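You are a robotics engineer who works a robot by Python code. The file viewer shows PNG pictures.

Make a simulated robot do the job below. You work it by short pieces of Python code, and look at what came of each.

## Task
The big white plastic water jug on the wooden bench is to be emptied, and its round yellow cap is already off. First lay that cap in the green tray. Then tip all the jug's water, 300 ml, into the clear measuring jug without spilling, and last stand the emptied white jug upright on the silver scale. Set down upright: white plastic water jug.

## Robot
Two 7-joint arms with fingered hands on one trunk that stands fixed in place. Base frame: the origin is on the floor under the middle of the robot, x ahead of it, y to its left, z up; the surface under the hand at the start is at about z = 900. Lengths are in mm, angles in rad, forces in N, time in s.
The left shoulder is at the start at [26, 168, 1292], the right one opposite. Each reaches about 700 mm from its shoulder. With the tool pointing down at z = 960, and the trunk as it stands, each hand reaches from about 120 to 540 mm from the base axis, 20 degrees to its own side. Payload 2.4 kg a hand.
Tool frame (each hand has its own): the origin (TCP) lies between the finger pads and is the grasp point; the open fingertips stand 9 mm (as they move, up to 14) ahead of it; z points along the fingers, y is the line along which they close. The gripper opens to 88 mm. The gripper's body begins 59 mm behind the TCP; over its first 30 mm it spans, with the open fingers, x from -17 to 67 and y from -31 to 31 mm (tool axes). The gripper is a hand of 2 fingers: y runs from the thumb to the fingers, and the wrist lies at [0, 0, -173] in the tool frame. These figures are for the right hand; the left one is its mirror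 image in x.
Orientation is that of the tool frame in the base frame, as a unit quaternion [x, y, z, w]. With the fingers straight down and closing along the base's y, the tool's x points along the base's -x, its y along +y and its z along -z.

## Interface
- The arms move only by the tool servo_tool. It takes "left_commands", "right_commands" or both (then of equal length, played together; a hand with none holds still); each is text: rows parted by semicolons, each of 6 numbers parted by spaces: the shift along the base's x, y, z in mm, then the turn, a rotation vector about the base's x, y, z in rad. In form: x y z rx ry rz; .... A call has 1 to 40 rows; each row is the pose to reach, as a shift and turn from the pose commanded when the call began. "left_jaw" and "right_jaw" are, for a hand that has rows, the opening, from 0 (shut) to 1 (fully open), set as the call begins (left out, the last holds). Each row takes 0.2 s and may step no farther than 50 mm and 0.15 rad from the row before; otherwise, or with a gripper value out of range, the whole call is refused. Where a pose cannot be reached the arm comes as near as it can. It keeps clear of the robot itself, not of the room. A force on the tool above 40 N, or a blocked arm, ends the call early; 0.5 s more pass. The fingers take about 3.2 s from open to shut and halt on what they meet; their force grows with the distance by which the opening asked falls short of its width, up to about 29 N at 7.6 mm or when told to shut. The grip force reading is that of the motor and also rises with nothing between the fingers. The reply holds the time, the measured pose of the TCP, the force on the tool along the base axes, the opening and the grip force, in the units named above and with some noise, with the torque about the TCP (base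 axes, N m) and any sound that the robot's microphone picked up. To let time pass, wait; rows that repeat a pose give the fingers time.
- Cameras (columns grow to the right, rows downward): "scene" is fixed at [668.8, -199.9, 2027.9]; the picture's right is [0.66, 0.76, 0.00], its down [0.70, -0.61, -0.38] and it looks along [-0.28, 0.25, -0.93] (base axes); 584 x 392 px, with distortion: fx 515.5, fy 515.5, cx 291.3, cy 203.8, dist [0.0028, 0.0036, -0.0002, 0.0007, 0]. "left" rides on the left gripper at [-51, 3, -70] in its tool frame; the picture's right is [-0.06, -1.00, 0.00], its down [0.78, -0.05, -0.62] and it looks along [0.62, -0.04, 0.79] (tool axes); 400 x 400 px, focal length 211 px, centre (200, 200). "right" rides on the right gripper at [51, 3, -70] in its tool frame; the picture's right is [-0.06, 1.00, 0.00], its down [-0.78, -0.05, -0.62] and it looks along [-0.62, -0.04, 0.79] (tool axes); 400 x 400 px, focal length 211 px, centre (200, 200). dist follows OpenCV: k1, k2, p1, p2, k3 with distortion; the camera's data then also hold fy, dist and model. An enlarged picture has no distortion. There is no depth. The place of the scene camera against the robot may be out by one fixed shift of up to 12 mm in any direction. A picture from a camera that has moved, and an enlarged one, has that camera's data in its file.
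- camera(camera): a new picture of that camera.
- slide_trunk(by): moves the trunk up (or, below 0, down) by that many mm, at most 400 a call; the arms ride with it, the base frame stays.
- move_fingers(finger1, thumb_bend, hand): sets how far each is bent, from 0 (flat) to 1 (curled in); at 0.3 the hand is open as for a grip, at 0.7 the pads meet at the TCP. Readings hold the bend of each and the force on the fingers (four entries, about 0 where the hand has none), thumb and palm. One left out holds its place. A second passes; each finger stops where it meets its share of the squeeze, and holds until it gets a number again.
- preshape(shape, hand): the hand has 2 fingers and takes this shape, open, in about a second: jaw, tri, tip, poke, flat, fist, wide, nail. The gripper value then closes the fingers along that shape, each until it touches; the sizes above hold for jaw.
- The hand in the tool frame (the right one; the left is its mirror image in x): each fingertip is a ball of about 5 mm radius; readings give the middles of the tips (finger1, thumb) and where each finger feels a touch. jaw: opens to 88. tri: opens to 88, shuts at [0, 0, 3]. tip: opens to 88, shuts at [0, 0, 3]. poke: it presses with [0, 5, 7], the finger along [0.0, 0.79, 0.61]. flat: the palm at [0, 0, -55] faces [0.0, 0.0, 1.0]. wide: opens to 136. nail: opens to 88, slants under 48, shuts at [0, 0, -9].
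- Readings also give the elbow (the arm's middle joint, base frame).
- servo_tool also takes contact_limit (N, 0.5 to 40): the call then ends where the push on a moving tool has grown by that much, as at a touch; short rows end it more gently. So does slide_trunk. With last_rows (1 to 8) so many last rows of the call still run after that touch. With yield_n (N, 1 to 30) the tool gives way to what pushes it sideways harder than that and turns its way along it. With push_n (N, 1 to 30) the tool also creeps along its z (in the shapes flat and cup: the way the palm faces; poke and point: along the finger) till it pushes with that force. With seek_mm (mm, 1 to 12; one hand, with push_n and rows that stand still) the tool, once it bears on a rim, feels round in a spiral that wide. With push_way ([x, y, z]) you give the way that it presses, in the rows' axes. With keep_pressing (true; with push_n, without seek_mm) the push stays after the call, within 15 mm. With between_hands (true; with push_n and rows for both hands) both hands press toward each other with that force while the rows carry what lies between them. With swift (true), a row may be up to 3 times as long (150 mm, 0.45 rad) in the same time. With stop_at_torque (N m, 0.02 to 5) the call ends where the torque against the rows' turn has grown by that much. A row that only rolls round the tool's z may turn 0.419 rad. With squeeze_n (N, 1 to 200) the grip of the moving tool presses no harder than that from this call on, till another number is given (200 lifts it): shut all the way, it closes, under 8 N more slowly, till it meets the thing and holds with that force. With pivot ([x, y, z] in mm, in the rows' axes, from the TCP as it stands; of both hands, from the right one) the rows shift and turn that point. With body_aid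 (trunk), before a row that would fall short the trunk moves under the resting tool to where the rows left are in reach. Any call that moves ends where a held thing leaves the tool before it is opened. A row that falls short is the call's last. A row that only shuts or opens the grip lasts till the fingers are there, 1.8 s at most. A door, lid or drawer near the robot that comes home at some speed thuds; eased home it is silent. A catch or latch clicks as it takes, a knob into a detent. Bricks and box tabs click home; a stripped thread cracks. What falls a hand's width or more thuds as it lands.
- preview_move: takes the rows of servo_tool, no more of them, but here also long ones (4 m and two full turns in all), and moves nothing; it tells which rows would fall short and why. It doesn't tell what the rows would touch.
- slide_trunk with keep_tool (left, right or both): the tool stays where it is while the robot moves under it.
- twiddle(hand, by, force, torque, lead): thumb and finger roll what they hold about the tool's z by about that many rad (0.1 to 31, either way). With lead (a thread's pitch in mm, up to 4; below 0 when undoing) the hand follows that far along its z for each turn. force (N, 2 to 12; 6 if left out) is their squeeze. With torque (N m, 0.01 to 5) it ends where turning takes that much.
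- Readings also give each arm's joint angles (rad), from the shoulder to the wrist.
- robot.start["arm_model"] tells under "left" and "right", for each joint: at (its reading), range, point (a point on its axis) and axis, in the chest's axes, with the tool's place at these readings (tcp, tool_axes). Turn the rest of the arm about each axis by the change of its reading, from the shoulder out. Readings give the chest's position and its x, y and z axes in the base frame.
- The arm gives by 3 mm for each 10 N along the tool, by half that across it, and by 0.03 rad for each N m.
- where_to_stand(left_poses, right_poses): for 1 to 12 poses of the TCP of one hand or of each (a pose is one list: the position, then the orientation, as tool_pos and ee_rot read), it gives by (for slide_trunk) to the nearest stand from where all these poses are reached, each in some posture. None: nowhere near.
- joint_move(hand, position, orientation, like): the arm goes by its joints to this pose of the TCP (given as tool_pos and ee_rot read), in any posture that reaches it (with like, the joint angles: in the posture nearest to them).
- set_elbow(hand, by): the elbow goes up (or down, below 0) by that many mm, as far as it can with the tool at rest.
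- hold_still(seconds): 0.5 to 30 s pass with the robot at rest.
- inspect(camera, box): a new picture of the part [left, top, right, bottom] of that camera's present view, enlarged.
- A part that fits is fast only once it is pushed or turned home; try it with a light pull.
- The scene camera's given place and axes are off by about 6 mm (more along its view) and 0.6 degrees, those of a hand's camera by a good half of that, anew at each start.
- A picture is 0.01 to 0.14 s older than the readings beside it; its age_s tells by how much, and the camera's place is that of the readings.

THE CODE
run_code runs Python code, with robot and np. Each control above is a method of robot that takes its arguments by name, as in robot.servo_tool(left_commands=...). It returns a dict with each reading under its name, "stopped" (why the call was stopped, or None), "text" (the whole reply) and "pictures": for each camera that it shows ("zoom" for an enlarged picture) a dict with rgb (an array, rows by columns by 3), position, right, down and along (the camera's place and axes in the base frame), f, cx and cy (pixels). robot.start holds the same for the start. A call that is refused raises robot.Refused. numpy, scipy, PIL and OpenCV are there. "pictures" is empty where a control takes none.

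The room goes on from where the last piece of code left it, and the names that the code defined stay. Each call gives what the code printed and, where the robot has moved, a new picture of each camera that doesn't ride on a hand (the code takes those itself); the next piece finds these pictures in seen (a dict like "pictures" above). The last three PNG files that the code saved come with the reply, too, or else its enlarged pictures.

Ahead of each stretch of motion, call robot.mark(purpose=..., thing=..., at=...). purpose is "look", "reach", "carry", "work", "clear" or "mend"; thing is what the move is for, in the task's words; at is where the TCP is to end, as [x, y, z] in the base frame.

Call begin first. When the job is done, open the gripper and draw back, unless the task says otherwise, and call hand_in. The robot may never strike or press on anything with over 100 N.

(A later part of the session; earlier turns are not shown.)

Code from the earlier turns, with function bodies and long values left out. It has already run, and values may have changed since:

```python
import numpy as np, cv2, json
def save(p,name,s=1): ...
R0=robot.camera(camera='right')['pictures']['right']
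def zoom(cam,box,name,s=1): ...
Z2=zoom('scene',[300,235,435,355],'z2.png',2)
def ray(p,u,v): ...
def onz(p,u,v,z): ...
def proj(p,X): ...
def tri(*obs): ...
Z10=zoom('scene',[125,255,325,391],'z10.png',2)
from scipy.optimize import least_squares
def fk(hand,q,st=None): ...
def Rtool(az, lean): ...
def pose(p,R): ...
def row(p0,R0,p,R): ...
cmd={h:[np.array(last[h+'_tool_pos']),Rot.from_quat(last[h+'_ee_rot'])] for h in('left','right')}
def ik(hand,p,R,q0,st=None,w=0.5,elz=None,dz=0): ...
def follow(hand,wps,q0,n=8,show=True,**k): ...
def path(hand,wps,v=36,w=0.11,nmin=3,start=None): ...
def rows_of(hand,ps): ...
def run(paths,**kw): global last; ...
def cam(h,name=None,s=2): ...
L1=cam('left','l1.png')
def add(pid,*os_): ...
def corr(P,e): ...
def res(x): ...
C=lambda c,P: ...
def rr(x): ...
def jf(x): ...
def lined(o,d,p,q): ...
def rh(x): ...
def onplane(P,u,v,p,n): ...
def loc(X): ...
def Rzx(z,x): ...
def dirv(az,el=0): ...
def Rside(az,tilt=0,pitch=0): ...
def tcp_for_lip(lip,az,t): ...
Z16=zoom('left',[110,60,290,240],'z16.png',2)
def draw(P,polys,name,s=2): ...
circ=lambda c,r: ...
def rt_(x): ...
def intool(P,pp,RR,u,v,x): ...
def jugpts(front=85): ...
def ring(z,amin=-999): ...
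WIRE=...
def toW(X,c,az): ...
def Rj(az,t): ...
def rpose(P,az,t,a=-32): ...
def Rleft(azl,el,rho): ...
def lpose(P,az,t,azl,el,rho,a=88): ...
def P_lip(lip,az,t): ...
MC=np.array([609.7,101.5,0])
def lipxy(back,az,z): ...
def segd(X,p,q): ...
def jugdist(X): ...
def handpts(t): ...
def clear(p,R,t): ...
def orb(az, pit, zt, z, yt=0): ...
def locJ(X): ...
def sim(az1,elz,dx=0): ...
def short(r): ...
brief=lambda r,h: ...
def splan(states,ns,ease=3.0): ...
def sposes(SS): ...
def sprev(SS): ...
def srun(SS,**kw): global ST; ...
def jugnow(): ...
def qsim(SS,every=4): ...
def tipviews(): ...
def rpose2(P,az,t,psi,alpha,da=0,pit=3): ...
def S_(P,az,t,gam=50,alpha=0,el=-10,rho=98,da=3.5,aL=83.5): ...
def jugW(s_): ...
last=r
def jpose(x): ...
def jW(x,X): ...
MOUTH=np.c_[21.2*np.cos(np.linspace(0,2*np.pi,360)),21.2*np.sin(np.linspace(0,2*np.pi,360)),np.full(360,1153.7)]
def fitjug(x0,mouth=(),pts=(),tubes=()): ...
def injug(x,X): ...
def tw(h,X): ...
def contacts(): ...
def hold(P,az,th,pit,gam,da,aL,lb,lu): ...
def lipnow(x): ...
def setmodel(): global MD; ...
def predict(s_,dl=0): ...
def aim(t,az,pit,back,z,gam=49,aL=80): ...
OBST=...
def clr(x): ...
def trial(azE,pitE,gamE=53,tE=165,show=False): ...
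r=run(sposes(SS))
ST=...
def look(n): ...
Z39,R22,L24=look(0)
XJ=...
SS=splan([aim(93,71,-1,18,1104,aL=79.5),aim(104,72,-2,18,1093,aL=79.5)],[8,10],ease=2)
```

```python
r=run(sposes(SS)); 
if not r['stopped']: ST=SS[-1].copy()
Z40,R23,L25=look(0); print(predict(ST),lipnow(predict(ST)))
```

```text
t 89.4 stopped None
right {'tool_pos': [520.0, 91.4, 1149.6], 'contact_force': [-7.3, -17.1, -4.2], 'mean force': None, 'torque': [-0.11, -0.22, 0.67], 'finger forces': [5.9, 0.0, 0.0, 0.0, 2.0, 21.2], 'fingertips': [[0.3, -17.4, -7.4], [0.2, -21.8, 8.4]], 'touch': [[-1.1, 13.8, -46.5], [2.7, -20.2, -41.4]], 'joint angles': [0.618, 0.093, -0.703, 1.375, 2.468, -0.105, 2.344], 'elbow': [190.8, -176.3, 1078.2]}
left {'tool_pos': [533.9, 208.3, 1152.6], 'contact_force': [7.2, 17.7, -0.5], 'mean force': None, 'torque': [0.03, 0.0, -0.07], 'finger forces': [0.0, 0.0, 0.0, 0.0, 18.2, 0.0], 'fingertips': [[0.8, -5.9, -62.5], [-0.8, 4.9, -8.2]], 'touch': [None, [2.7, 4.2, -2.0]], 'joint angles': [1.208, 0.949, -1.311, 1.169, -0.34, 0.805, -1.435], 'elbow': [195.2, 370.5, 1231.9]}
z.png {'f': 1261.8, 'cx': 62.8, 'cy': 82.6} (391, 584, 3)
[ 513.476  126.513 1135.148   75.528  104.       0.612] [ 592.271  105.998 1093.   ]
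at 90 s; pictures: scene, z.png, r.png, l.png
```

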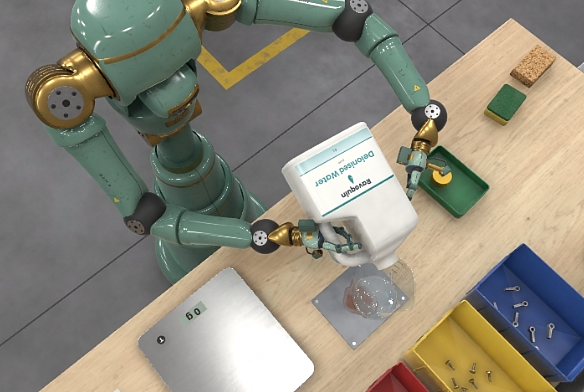

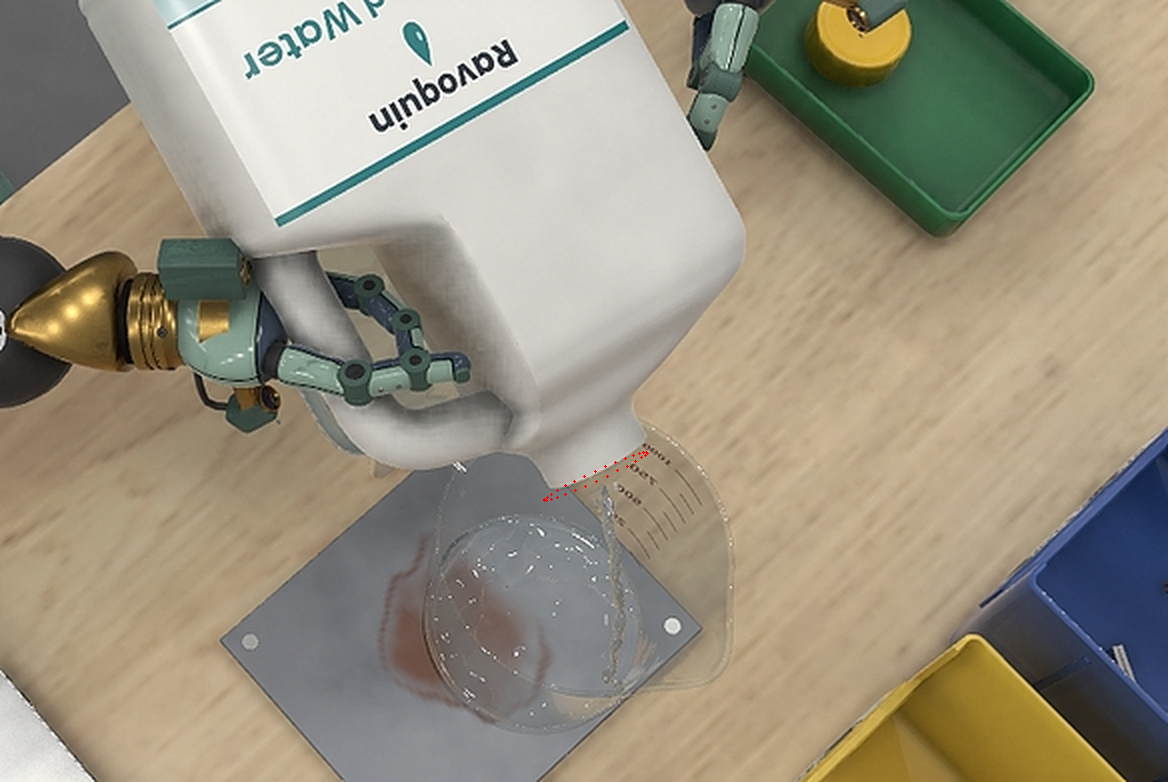

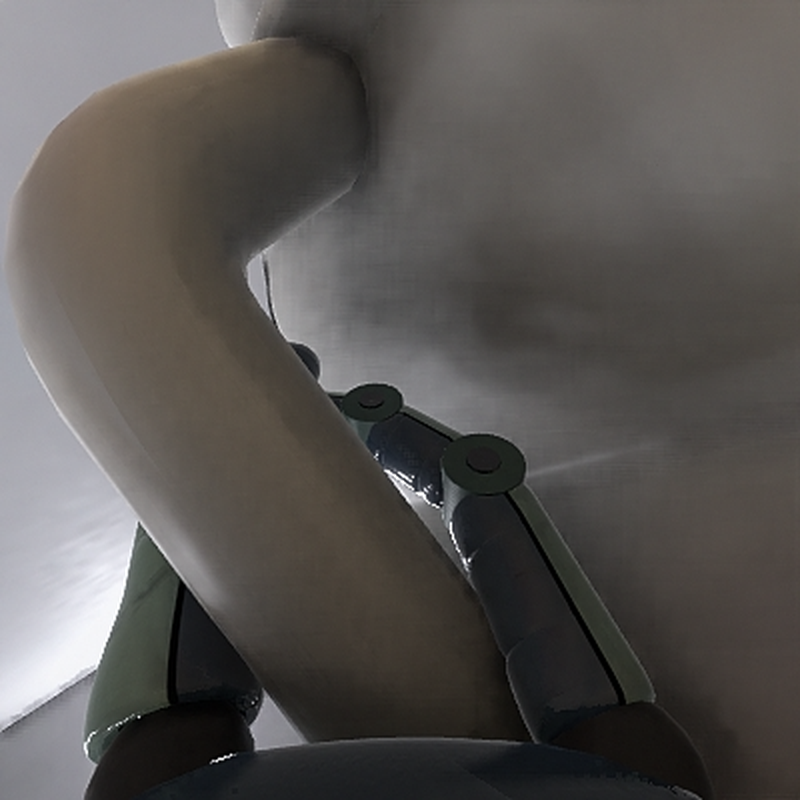

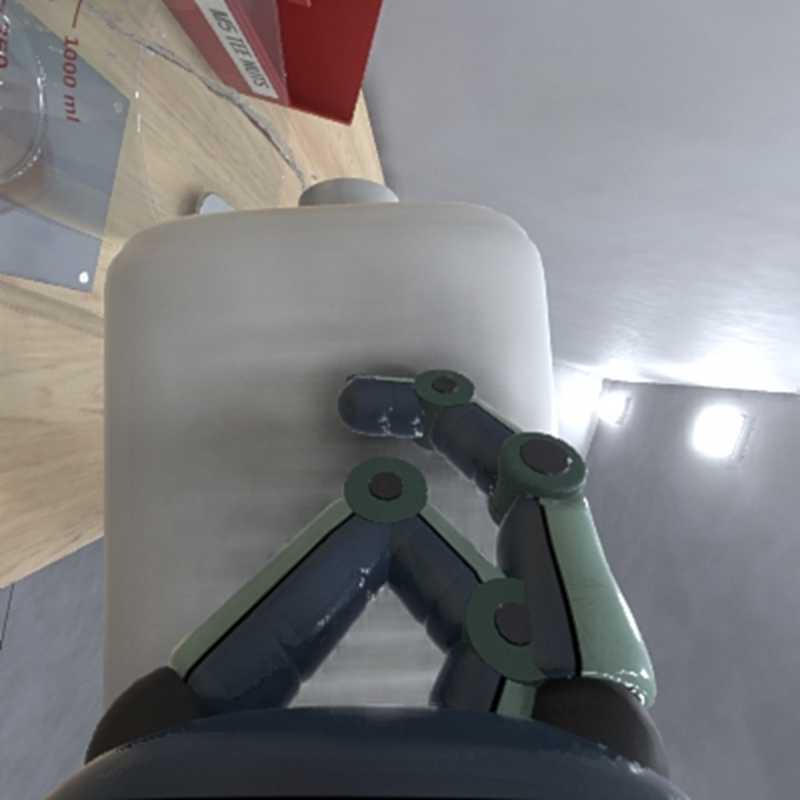

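```python
lp_=lipnow(predict(ST)); print([ (onplane(C('l',L25),u/2,v/2,lp_,dirv(75.5))).round() for u,v in[(303,182),(270,135),(200,80),(130,35)]])
SS=splan([aim(112,72,-4,18,1087,aL=79.5),aim(120,72,-6,17,1083,aL=79.5)],[10,10],ease=2); print(sprev(SS),min(clr(predict(s_)) for s_ in SS))
r=run(sposes(SS)); 
if not r['stopped']: ST=SS[-1].copy()
Z41,R24,L26=look(0); print(predict(ST),lipnow(predict(ST)))
```

```text
[array([ 603.,  103., 1085.]), array([ 620.,   99., 1063.]), array([ 638.,   94., 1022.]), array([651.,  91., 982.])]
every row is in reach 18.044201974638455
t 98.9 stopped None
right {'tool_pos': [537.7, 84.2, 1155.3], 'contact_force': [-6.3, -17.0, -4.8], 'mean force': None, 'torque': [-0.02, -0.28, 0.66], 'finger forces': [5.6, 0.1, 0.0, 0.0, 2.2, 20.5], 'fingertips': [[0.3, -17.4, -7.4], [0.2, -21.8, 8.4]], 'touch': [[-2.7, 13.0, -47.7], [2.2, -20.0, -42.3]], 'joint angles': [0.724, 0.162, -0.817, 1.379, 2.669, 0.033, 2.56], 'elbow': [213.4, -192.2, 1097.6]}
left {'tool_pos': [550.5, 199.3, 1173.3], 'contact_force': [6.7, 16.0, 0.0], 'mean force': None, 'torque': [0.05, 0.03, -0.09], 'finger forces': [0.1, 0.1, 0.0, 0.0, 17.5, 0.1], 'fingertips': [[-0.3, -6.1, -62.6], [-0.8, 4.9, -8.2]], 'touch': [None, [3.3, 2.3, -1.3]], 'joint angles': [1.335, 0.902, -1.386, 1.121, -0.442, 0.812, -1.293], 'elbow': [211.2, 363.8, 1251.0]}
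z.png {'f': 1261.8, 'cx': 62.8, 'cy': 82.6} (391, 584, 3)
[ 528.14   120.335 1145.892   75.528  120.      -3.388] [ 593.239  105.748 1083.   ]
at 100 s; pictures: scene, z.png, r.png, l.png
```

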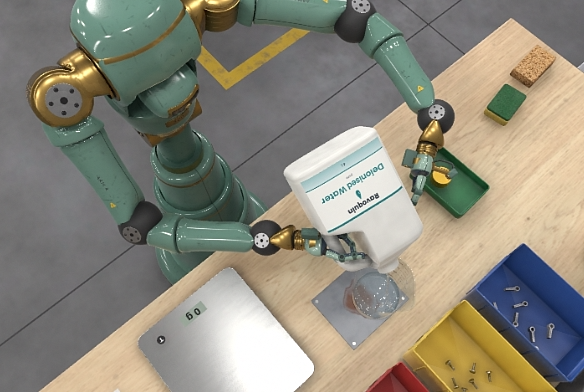

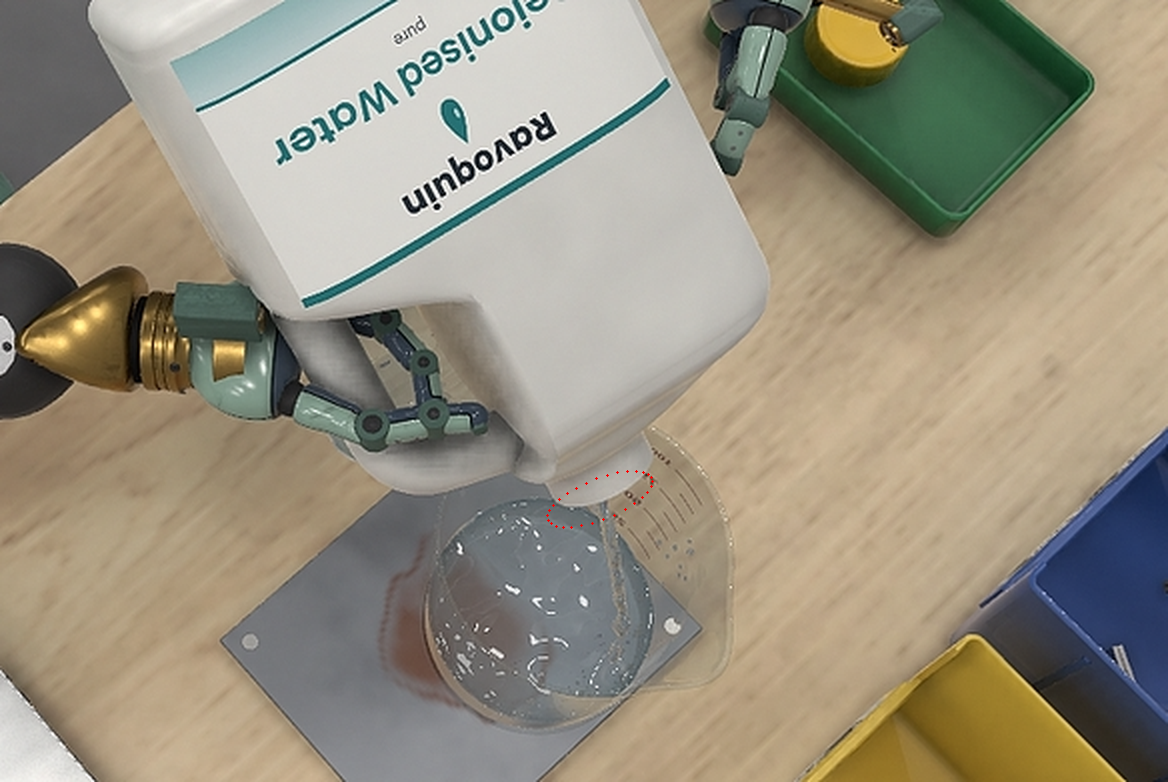

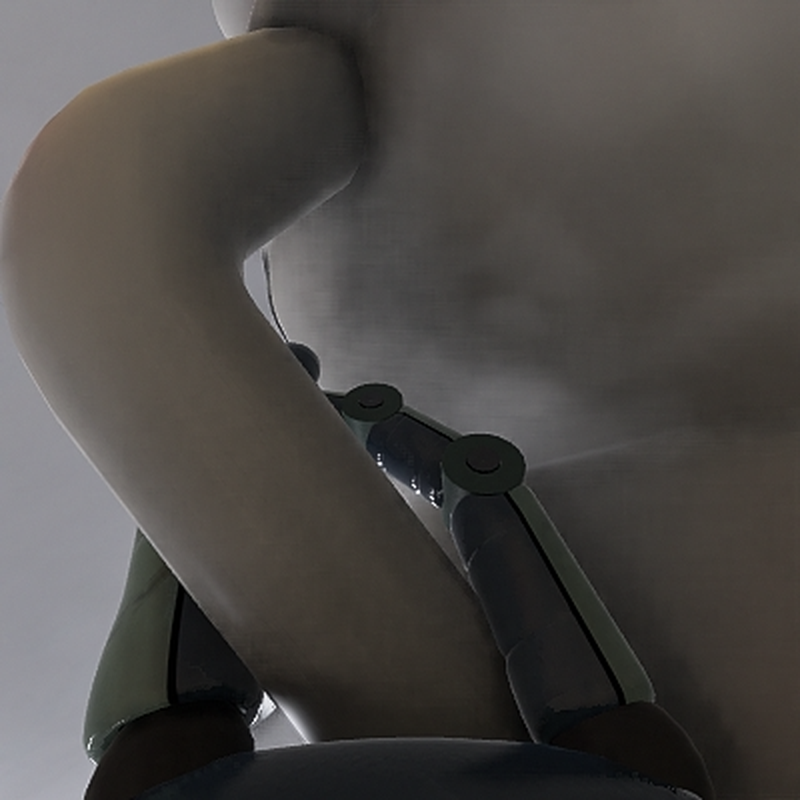

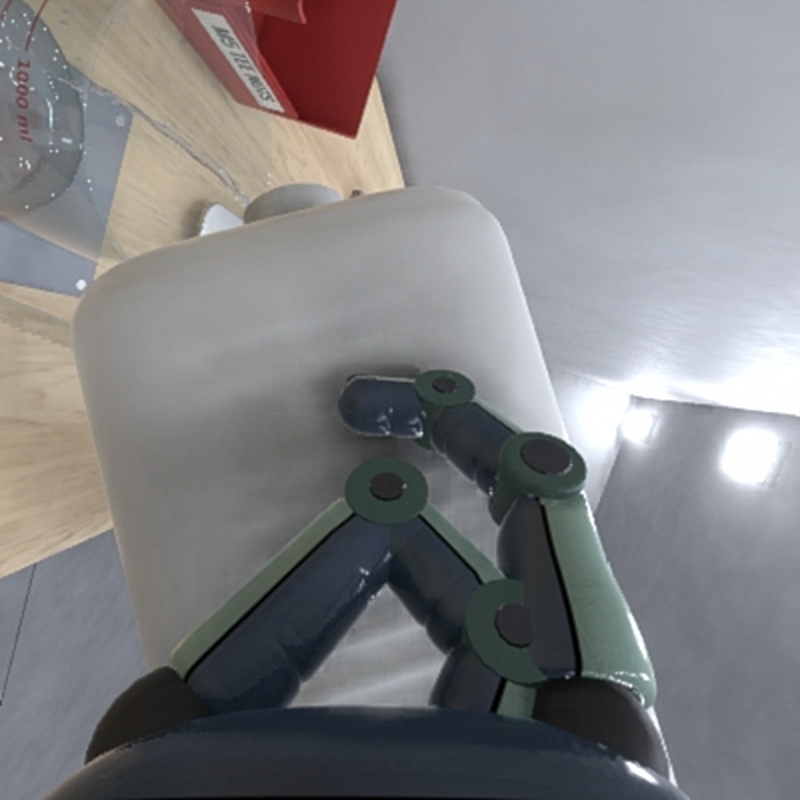

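```python
SS=splan([aim(127,71,-9,15,1080,gam=50,aL=79.5),aim(134,70,-13,13,1078,gam=51,aL=79.5)],[9,9],ease=2); txt=sprev(SS); print(txt,min(clr(predict(s_)) for s_ in SS))
if txt.startswith('every'):
    r=run(sposes(SS)); 
    if not r['stopped']: ST=SS[-1].copy()
Z42,R25,L27=look(0); print(predict(ST),lipnow(predict(ST)))
```

```text
every row is in reach 18.321407170982503
t 107.9 stopped None
right {'tool_pos': [555.8, 71.5, 1156.5], 'contact_force': [-7.9, -17.5, -5.9], 'mean force': None, 'torque': [0.13, -0.37, 0.67], 'finger forces': [5.4, 0.0, 0.0, 0.1, 1.8, 21.2], 'fingertips': [[0.3, -17.4, -7.4], [0.2, -21.8, 8.4]], 'touch': [[-2.3, 13.1, -46.7], [3.6, -19.7, -41.9]], 'joint angles': [0.766, 0.161, -0.808, 1.316, 2.82, 0.037, 2.695], 'elbow': [219.4, -193.3, 1110.4]}
left {'tool_pos': [569.7, 184.1, 1190.2], 'contact_force': [6.5, 18.1, 1.9], 'mean force': None, 'torque': [0.01, 0.04, -0.08], 'finger forces': [0.0, 0.0, 0.0, 0.0, 18.5, 0.1], 'fingertips': [[-0.3, -6.1, -62.6], [0.7, 4.5, -7.4]], 'touch': [None, [2.8, 3.2, -2.5]], 'joint angles': [1.485, 0.806, -1.491, 1.021, -0.569, 0.859, -1.127], 'elbow': [231.3, 344.8, 1272.2]}
z.png {'f': 1261.8, 'cx': 62.8, 'cy': 82.6} (391, 584, 3)
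[ 546.923  110.999 1154.427   73.528  134.     -10.388] [ 597.234  105.186 1078.   ]
at 109 s; pictures: scene, z.png, r.png, l.png
```

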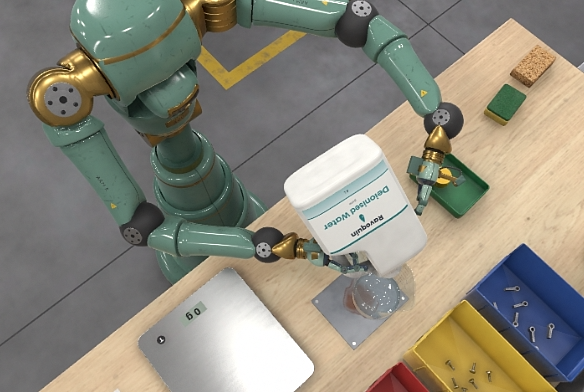

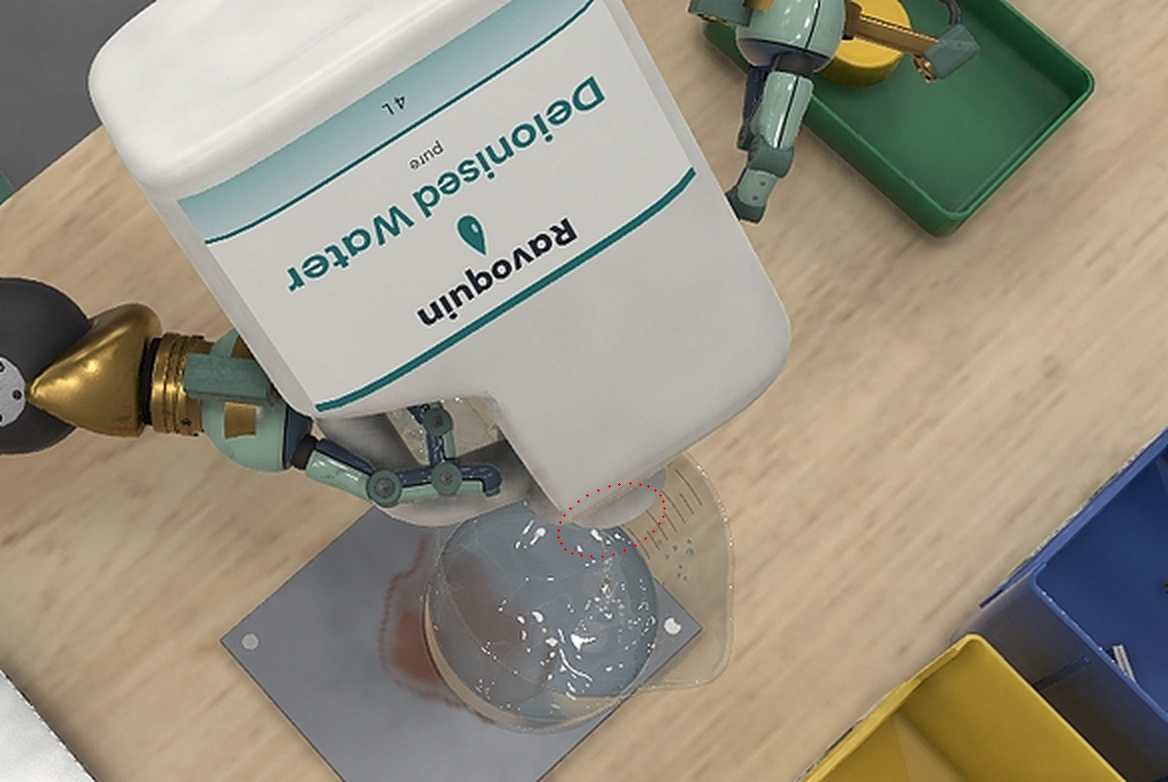

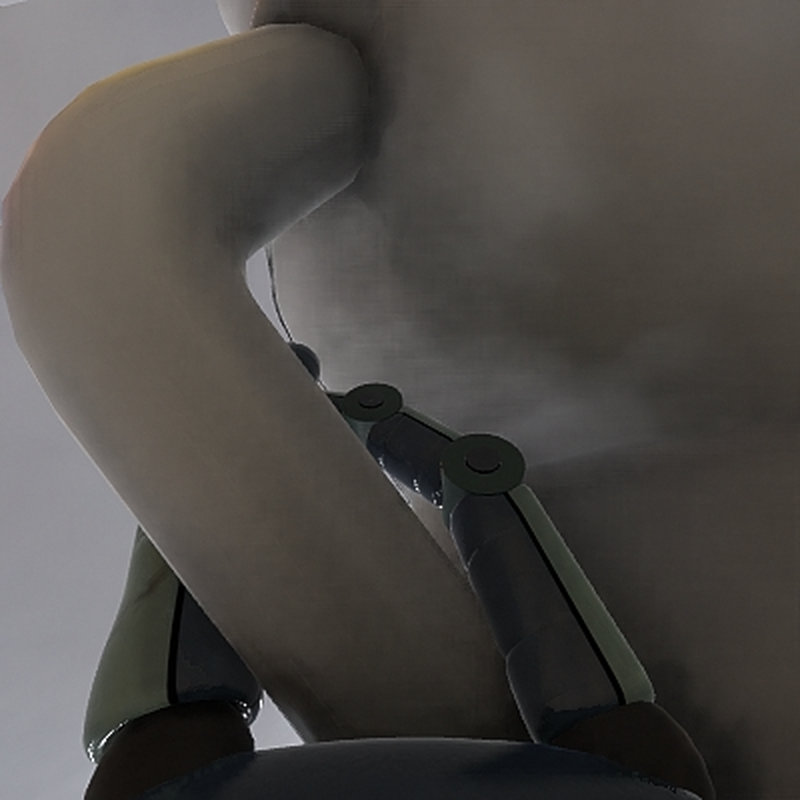

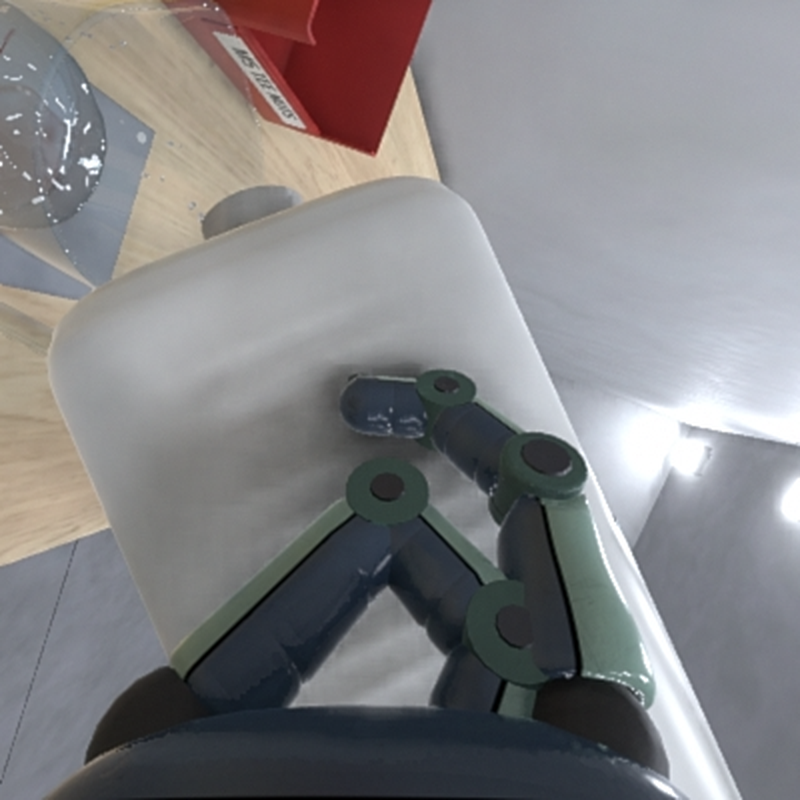

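```python
for tE,pE in ((150,-19),(147,-18),(144,-17),(141,-16)):
    SS=splan([aim(tE,68,pE,9,1078,gam=52,aL=79.5)],[12],ease=2); txt=sprev(SS); print(tE,txt,min(clr(predict(s_)) for s_ in SS))
    if txt.startswith('every'): break
if txt.startswith('every'):
    r=run(sposes(SS)); 
    if not r['stopped']: ST=SS[-1].copy()
L28=zoom('left',[0,0,170,170],'l.png',2)
Z43=zoom('scene',[270,110,470,330],'z.png',2); draw(C('s',Z43),[(jW(predict(ST),WIRE),(255,0,0))],'z.png')
Z44=zoom('scene',[335,255,425,330],'z2.png',2)
```

```text
150 every row is in reach 18.31859999698721
t 115.5 stopped None
right {'tool_pos': [578.4, 63.4, 1156.4], 'contact_force': [-6.8, -14.0, -6.7], 'mean force': None, 'torque': [0.26, -0.44, 0.52], 'finger forces': [4.7, 0.0, 0.0, 0.1, 1.4, 19.1], 'fingertips': [[0.3, -17.4, -7.4], [0.2, -21.8, 8.4]], 'touch': [[-1.9, 12.6, -46.4], [3.5, -20.5, -41.8]], 'joint angles': [0.852, 0.166, -0.846, 1.197, 2.878, -0.005, 2.99], 'elbow': [237.1, -193.3, 1122.7]}
left {'tool_pos': [595.4, 166.9, 1210.2], 'contact_force': [5.9, 14.3, 3.3], 'mean force': None, 'torque': [0.01, -0.02, -0.09], 'finger forces': [0.0, 0.0, 0.1, 0.1, 15.9, 0.1], 'fingertips': [[-0.3, -6.1, -62.6], [0.7, 4.5, -7.4]], 'touch': [None, [2.9, 2.7, -2.5]], 'joint angles': [1.593, 0.623, -1.55, 0.761, -0.637, 0.998, -1.056], 'elbow': [260.6, 300.9, 1294.0]}
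l.png {'f': 497.0, 'cx': 470.6, 'cy': 470.6} (400, 400, 3)
z.png {'f': 917.1, 'cx': 152.1, 'cy': 166.8} (391, 584, 3)
z2.png {'f': 2691.0, 'cx': -170.7, 'cy': -267.2} (391, 584, 3)
at 117 s; pictures: scene, l.png, z.png, z2.png
```

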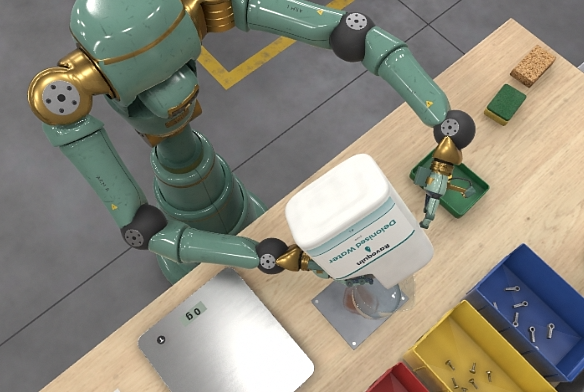

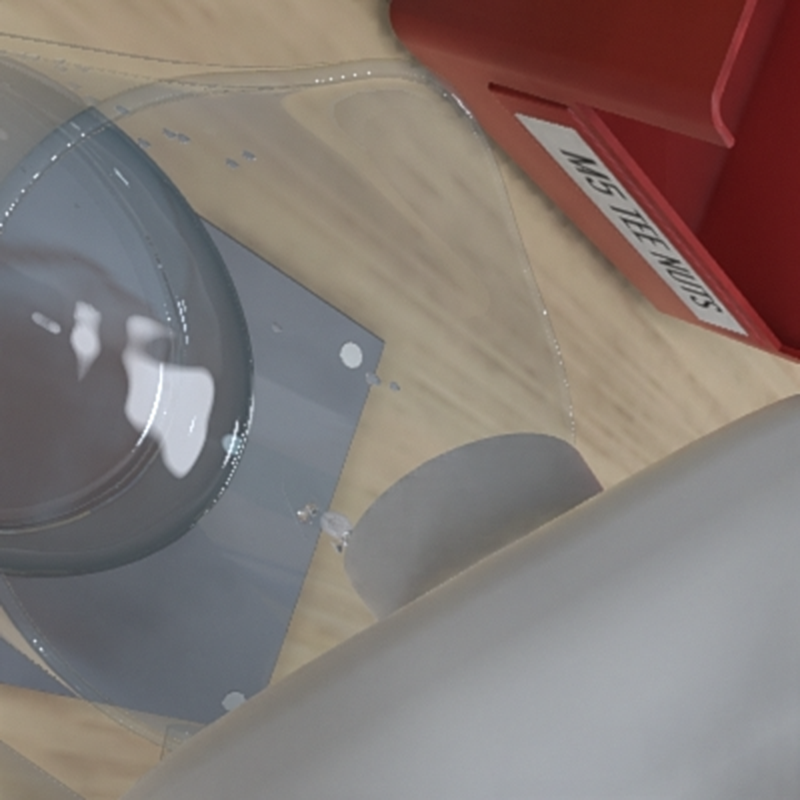

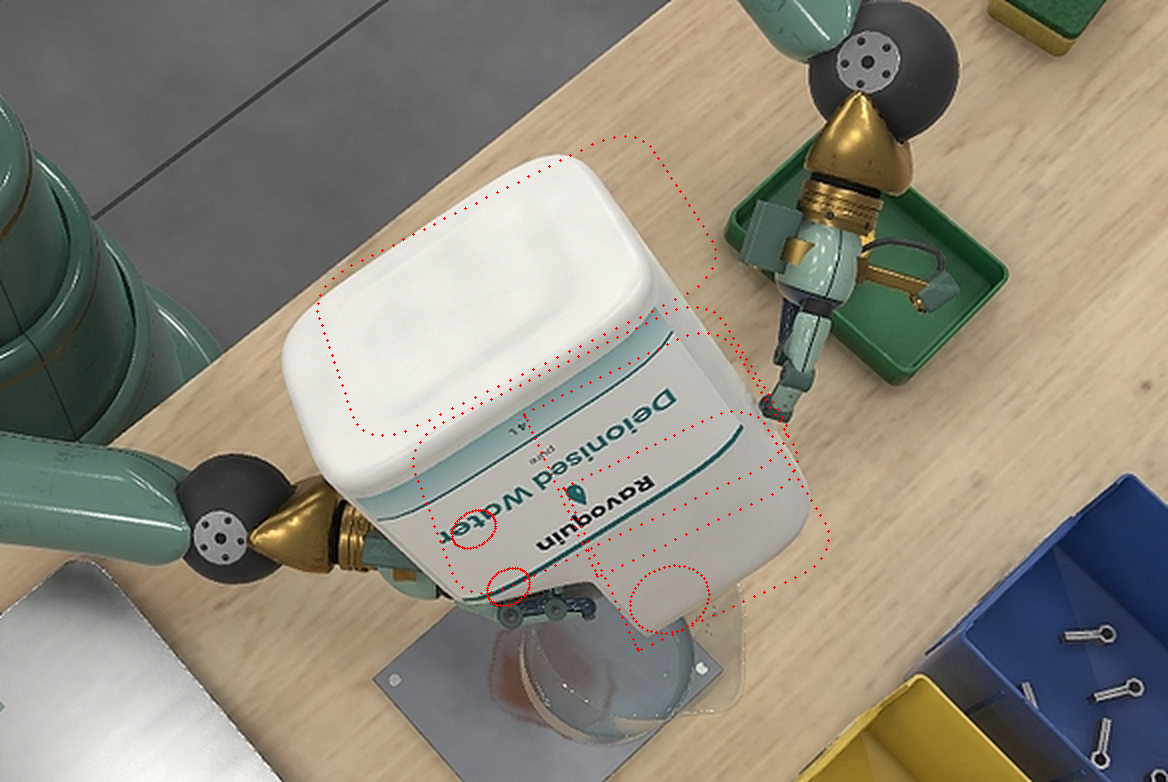

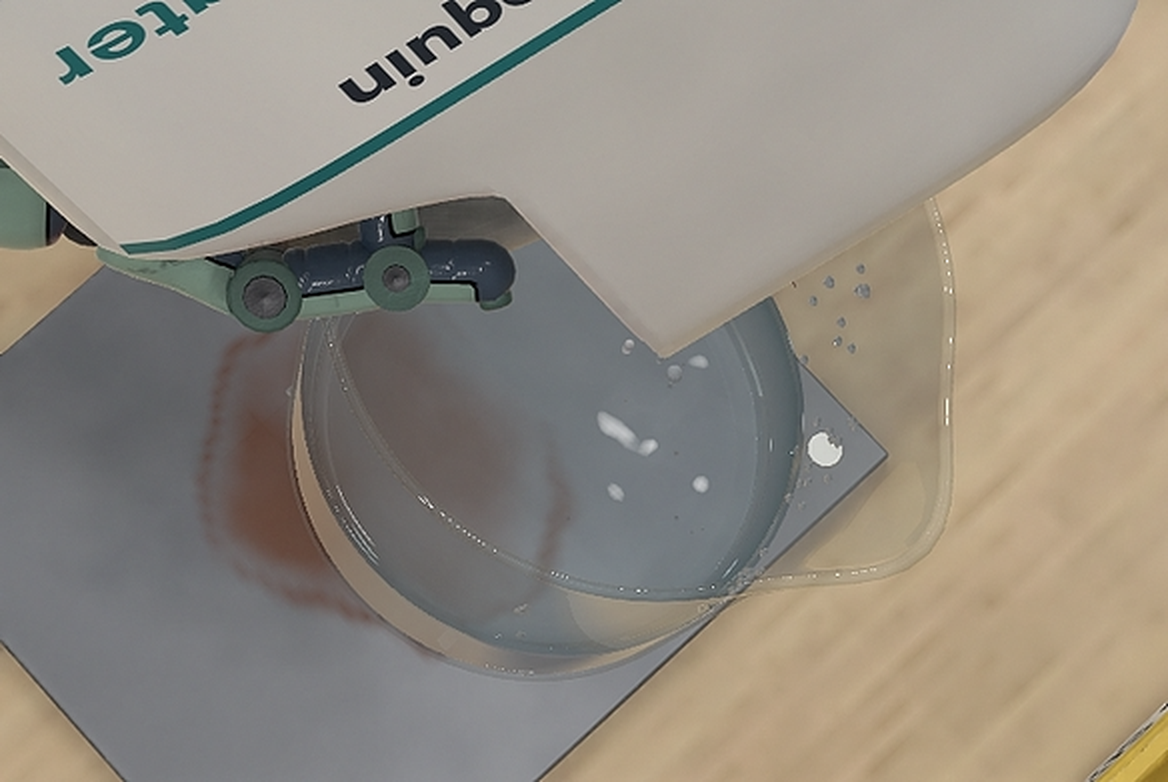

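```python
r=robot.hold_still(seconds=2); last=r; short(r); print('weight',np.add(r['right_mean force'],r['left_mean force']))
L29=zoom('left',[0,0,170,170],'l.png',2); L30=cam('left','l2.png')
wl_=[('s',Z44,[(303,400),(312,470),(352,555),(430,622),(540,653),(640,640),(740,575),(790,480),(803,400),(790,330)]),('l',L28,[(100,110),(170,180),(225,270),(254,380),(230,480),(160,545),(70,574)])]
def rw(x): return [np.linalg.norm(onz(C(c,P),u/2,v/2,x[2])[:2]-x[:2])-x[3] for c,P,l in wl_ for u,v in l]
sw=least_squares(rw,[610,101,945,50]); print('surface',sw.x,sw.fun.round(1))
sw2=least_squares(lambda y:rw(np.r_[MC[:2],y]),[945,50]); print(sw2.x)
def oncone(P,u,v,far):
    o,d=ray(P,u,v); t=np.linspace(100,1400,130001); X=o+t[:,None]*d; f=np.hypot(*(X[:,:2]-MC[:2]).T)-(48.5+(X[:,2]-903)*(59.5-48.5)/147)
    i=np.where(np.diff(np.sign(f))!=0)[0]; return X[i[-1] if far else i[0]]
print('marks 125,250,375,500,750,1000',[oncone(C('l',Z16),u/2,v/2,False)[2].round(1) for u,v in[(230,268),(258,280),(292,279),(320,291),(379,302),(437,313)]])
print('marks 250,375,500,750,1000 scene',[oncone(C('s',Z2),u/2,v/2,True)[2].round(1) for u,v in[(757,281),(783,285),(778,254),(799,228),(819,201)]])
```

```text
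t 119.0 stopped None
right {'tool_pos': [578.4, 63.4, 1156.4], 'contact_force': [-7.2, -13.8, -6.6], 'mean force': [-6.59, -14.53, -6.99], 'torque': [0.28, -0.43, 0.52], 'finger forces': [4.8, 0.0, 0.1, 0.1, 1.4, 19.2], 'fingertips': [[0.3, -17.4, -7.4], [0.2, -21.8, 8.4]], 'touch': [[-2.0, 13.0, -47.0], [2.5, -19.9, -42.4]], 'joint angles': [0.85, 0.166, -0.846, 1.197, 2.876, -0.003, 2.99], 'elbow': [237.1, -193.3, 1122.7]}
left {'tool_pos': [595.4, 166.9, 1210.3], 'contact_force': [5.8, 14.4, 3.1], 'mean force': [6.47, 14.4, 3.97], 'torque': [0.04, 0.03, -0.07], 'finger forces': [0.0, 0.0, 0.0, 0.0, 15.9, 0.1], 'fingertips': [[-0.3, -6.1, -62.6], [0.7, 4.5, -7.4]], 'touch': [None, [2.5, 2.6, -2.6]], 'joint angles': [1.593, 0.623, -1.55, 0.763, -0.637, 0.998, -1.056], 'elbow': [260.6, 300.9, 1294.0]}
weight [-0.12 -0.13 -3.02]
l.png {'f': 497.0, 'cx': 470.6, 'cy': 470.6} (400, 400, 3)
surface [610.359 101.783 942.925  51.509] [-0.5  0.2  1.1  0.8 -0.4 -1.1 -1.2 -1.2  0.3  1.1  1.2  0.6 -0.1  0.3
 -0.1 -0.9 -0.2]
[942.847  51.606]
marks 125,250,375,500,750,1000 [np.float64(921.8), np.float64(938.4), np.float64(953.9), np.float64(969.5), np.float64(997.6), np.float64(1023.8)]
marks 250,375,500,750,1000 scene [np.float64(945.4), np.float64(960.9), np.float64(974.7), np.float64(1002.0), np.float64(1028.1)]
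at 119 s; pictures: scene, l.png, l2.png
```

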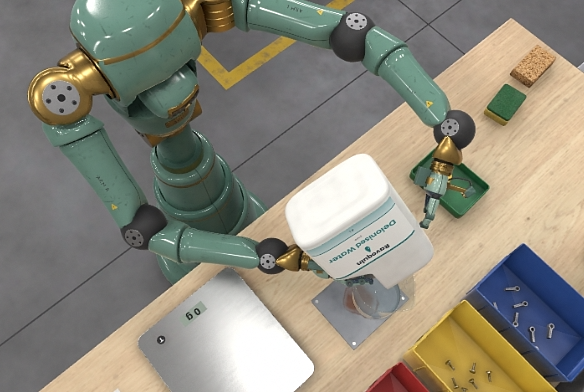

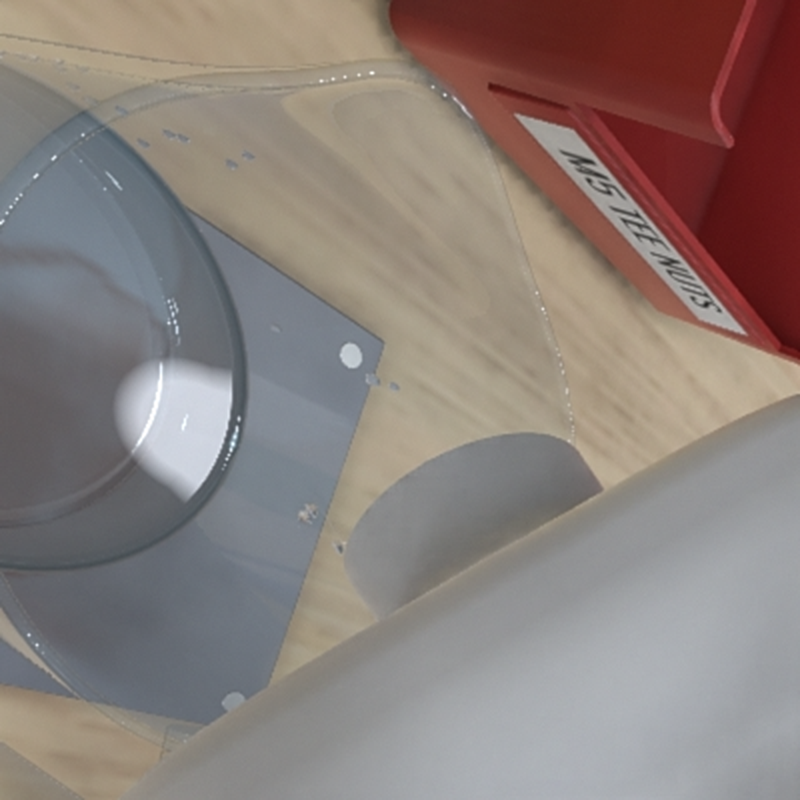

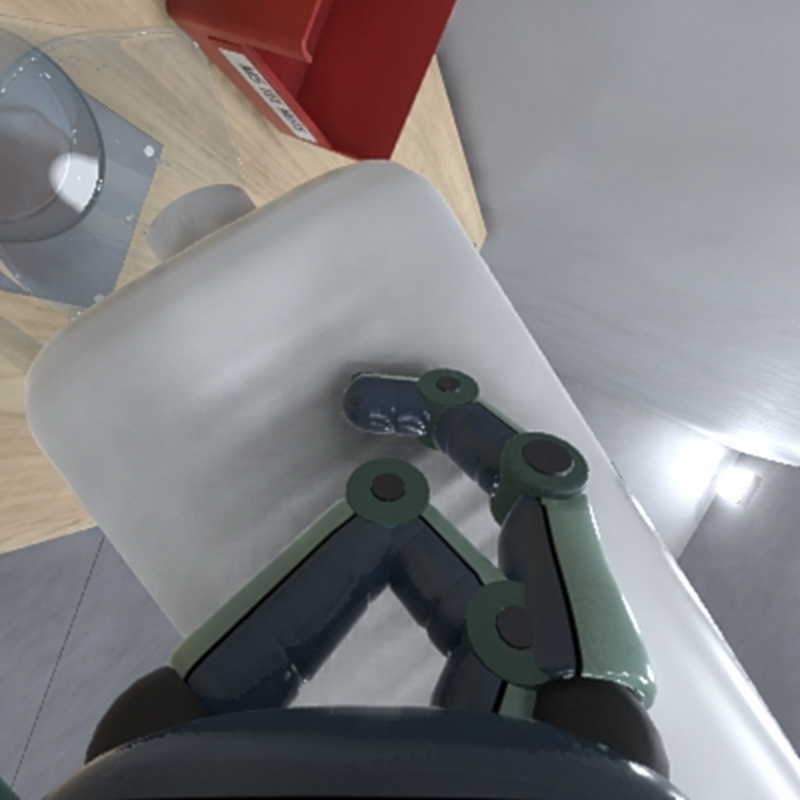

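```python
print(ST)
def W(P,az,th,pit,gam=51,aL=79.5,lu=11): return np.r_[P,az,th,pit,gam,3.5,aL,2,lu]
K=[W([540,105,1188],69,163,-10,lu=13),W([450,88,1178],68,100,-1),W([415,-20,1148],64,52,0),W([452,-160,1126],58,40,0),W([476,-213,1104],56,38,0,52)]
SS=splan(K,[6,11,9,7,3],ease=2.5); print(sprev(SS))
def clr(x):
    X=injug(x,OBST); d1=np.linalg.norm(np.maximum(np.c_[np.abs(X[:,0])-83,np.abs(X[:,1])-58,np.abs(X[:,2]-1006)-106],0),axis=1)
    d2=np.linalg.norm(np.maximum(np.c_[np.hypot(X[:,0],X[:,1])-22,np.abs(X[:,2]-1130)-24],0),axis=1); d3=np.linalg.norm(np.maximum(np.c_[np.abs(X[:,0])-60,np.abs(X[:,1])-45,np.abs(X[:,2]-1110)-20],0),axis=1)
    return min(d1.min(),d2.min(),d3.min())
for dl in (0,-10,-30,-60): print(dl,[round(clr(predict(s_,dl))) for s_ in SS[1::2]])
qsim(SS,4)
ps=sposes(SS)
for h in ps:
    L_=[cmd[h]]+ps[h]; print(h,max(np.linalg.norm(b[0]-a[0]) for a,b in zip(L_,L_[1:])),max((b[1]*a[1].inv()).magnitude() for a,b in zip(L_,L_[1:])))
print('scale corners',[onz(C('s',Z10),u/2,v/2,925).round() for u,v in[(600,72),(82,505),(1098,655)]],[onz(C('r',R0),u/2,v/2,925).round() for u,v in[(110,62),(372,44),(392,327),(207,335)]])
print(tri((C('s',Z10),445/2,263/2),(C('r',R0),274/2,84/2),(C('l',L1),705/2,7/2)))
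```

```text
[ 568.031   96.674 1177.202   68.     194.364  -19.      52.       3.5
   79.5      2.      13.   ]
every row is in reach
0 [24, 33, 45, 52, 61, 72, 80, 83, 79, 64, 47, 39, 66, 101, 133, 166, 190, 198]
-10 [28, 34, 41, 49, 56, 63, 72, 82, 84, 74, 60, 51, 66, 101, 133, 165, 190, 198]
-30 [24, 30, 38, 45, 49, 55, 62, 68, 74, 78, 73, 68, 77, 101, 135, 165, 188, 197]
-60 [24, 28, 31, 34, 37, 41, 49, 56, 59, 58, 60, 69, 83, 107, 136, 165, 187, 195]
right 193 [ 0.86  0.16 -0.86  1.21  2.86  0.04  3.  ] e1.8 [ 240. -190. 1126.]
right 179 [ 0.82  0.15 -0.83  1.3   2.7   0.09  2.87] e0.0 [ 234. -190. 1118.]
right 156 [ 0.69  0.11 -0.69  1.41  2.41  0.01  2.62] e0.0 [ 211. -179. 1093.]
right 131 [ 0.51  0.05 -0.53  1.55  2.19 -0.2   2.27] e0.0 [ 174. -167. 1064.]
right 106 [ 0.38  0.02 -0.41  1.64  2.12 -0.49  1.88] e0.0 [ 145. -162. 1048.]
right 81 [ 0.33  0.05 -0.31  1.66  2.14 -0.8   1.51] e0.0 [ 133. -174. 1043.]
right 57 [ 0.29  0.18 -0.18  1.67  2.18 -1.09  1.19] e0.0 [ 123. -211. 1042.]
right 46 [ 0.3   0.3  -0.04  1.57  2.25 -1.3   1.02] e0.0 [ 124. -247. 1051.]
right 40 [ 0.42  0.42  0.05  1.24  2.31 -1.54  0.85] e0.0 [ 148. -279. 1077.]
right 38 [ 0.62  0.47  0.04  0.8   2.29 -1.75  0.67] e0.0 [ 185. -292. 1110.]
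left 179 [ 1.54  0.72 -1.5   0.92 -0.59  0.92 -1.09] e0.0 [ 248.  326. 1281.]
left 156 [ 1.45  0.85 -1.44  1.13 -0.53  0.82 -1.14] e0.0 [ 224.  353. 1268.]
left 131 [ 1.34  0.99 -1.38  1.38 -0.46  0.69 -1.21] e0.0 [ 193.  380. 1255.]
left 106 [ 1.23  1.1  -1.33  1.59 -0.39  0.59 -1.29] e0.0 [ 166.  396. 1246.]
left 81 [ 1.17  1.11 -1.33  1.72 -0.38  0.48 -1.33] e0.0 [ 160.  399. 1240.]
left 57 [ 1.17  1.01 -1.4   1.81 -0.43  0.31 -1.31] e0.0 [ 181.  382. 1227.]
left 46 [ 1.22  0.77 -1.49  1.72 -0.47  0.22 -1.28] e0.0 [ 226.  336. 1217.]
left 40 [ 1.23  0.4  -1.49  1.35 -0.48  0.28 -1.31] e0.0 [ 270.  248. 1202.]
left 38 [ 1.18  0.11 -1.41  0.94 -0.48  0.43 -1.42] e0.0 [ 278.  171. 1187.]
right 23.746295358038637 0.11729456145609161
left 25.579063842614307 0.03139266838099649
scale corners [array([ 351., -103.,  925.]), array([ 355., -347.,  925.]), array([ 637., -101.,  925.])] [array([ 348., -343.,  925.]), array([348., -95., 925.]), array([641., -96., 925.]), array([ 640., -350.,  925.])]
(array([ 370.46 , -193.378,  921.048]), [0.6, 2.1, 1.6])
at 119 s; pictures: scene
```

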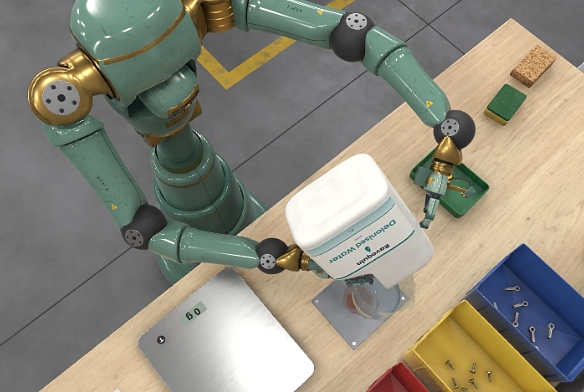

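```python
SS=splan(K[:3],[7,11,9],ease=2.5); print(sprev(SS))
robot.mark(purpose='carry',thing='white plastic water jug',at=[446,-230,1100])
r=run(sposes(SS)); 
if not r['stopped']: ST=SS[-1].copy()
Z45=zoom('scene',[200,170,400,340],'z.png',2); draw(C('s',Z45),[(jW(predict(ST),WIRE),(255,0,0))],'z.png'); R26=cam('right','r.png'); L31=cam('left','l.png')
```

```text
every row is in reach
t 125.0 stopped None
right {'tool_pos': [393.0, -43.2, 1166.0], 'contact_force': [-7.3, -16.4, -2.3], 'mean force': None, 'torque': [-0.24, 0.11, -0.12], 'finger forces': [5.2, 0.0, 0.1, 0.0, 5.5, 15.1], 'fingertips': [[0.3, -18.8, -6.1], [-0.3, -23.3, 8.0]], 'touch': [[-2.2, 11.5, -46.4], [1.3, -20.3, -45.9]], 'joint angles': [0.281, 0.211, -0.103, 1.646, 2.182, -1.197, 1.131], 'elbow': [121.6, -220.5, 1043.3]}
left {'tool_pos': [452.1, 54.1, 1152.4], 'contact_force': [6.2, 15.1, 0.2], 'mean force': None, 'torque': [0.0, 0.0, -0.07], 'finger forces': [0.0, 0.0, 0.1, 0.0, 17.0, 0.0], 'fingertips': [[-0.3, -6.1, -62.6], [0.7, 4.5, -7.4]], 'touch': [None, [3.0, 3.0, -2.7]], 'joint angles': [1.171, 0.955, -1.412, 1.799, -0.464, 0.278, -1.3], 'elbow': [188.1, 371.6, 1223.1]}
z.png {'f': 1187.3, 'cx': 272.1, 'cy': 77.7} (391, 584, 3)
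at 126 s; pictures: scene, z.png, r.png, l.png
```

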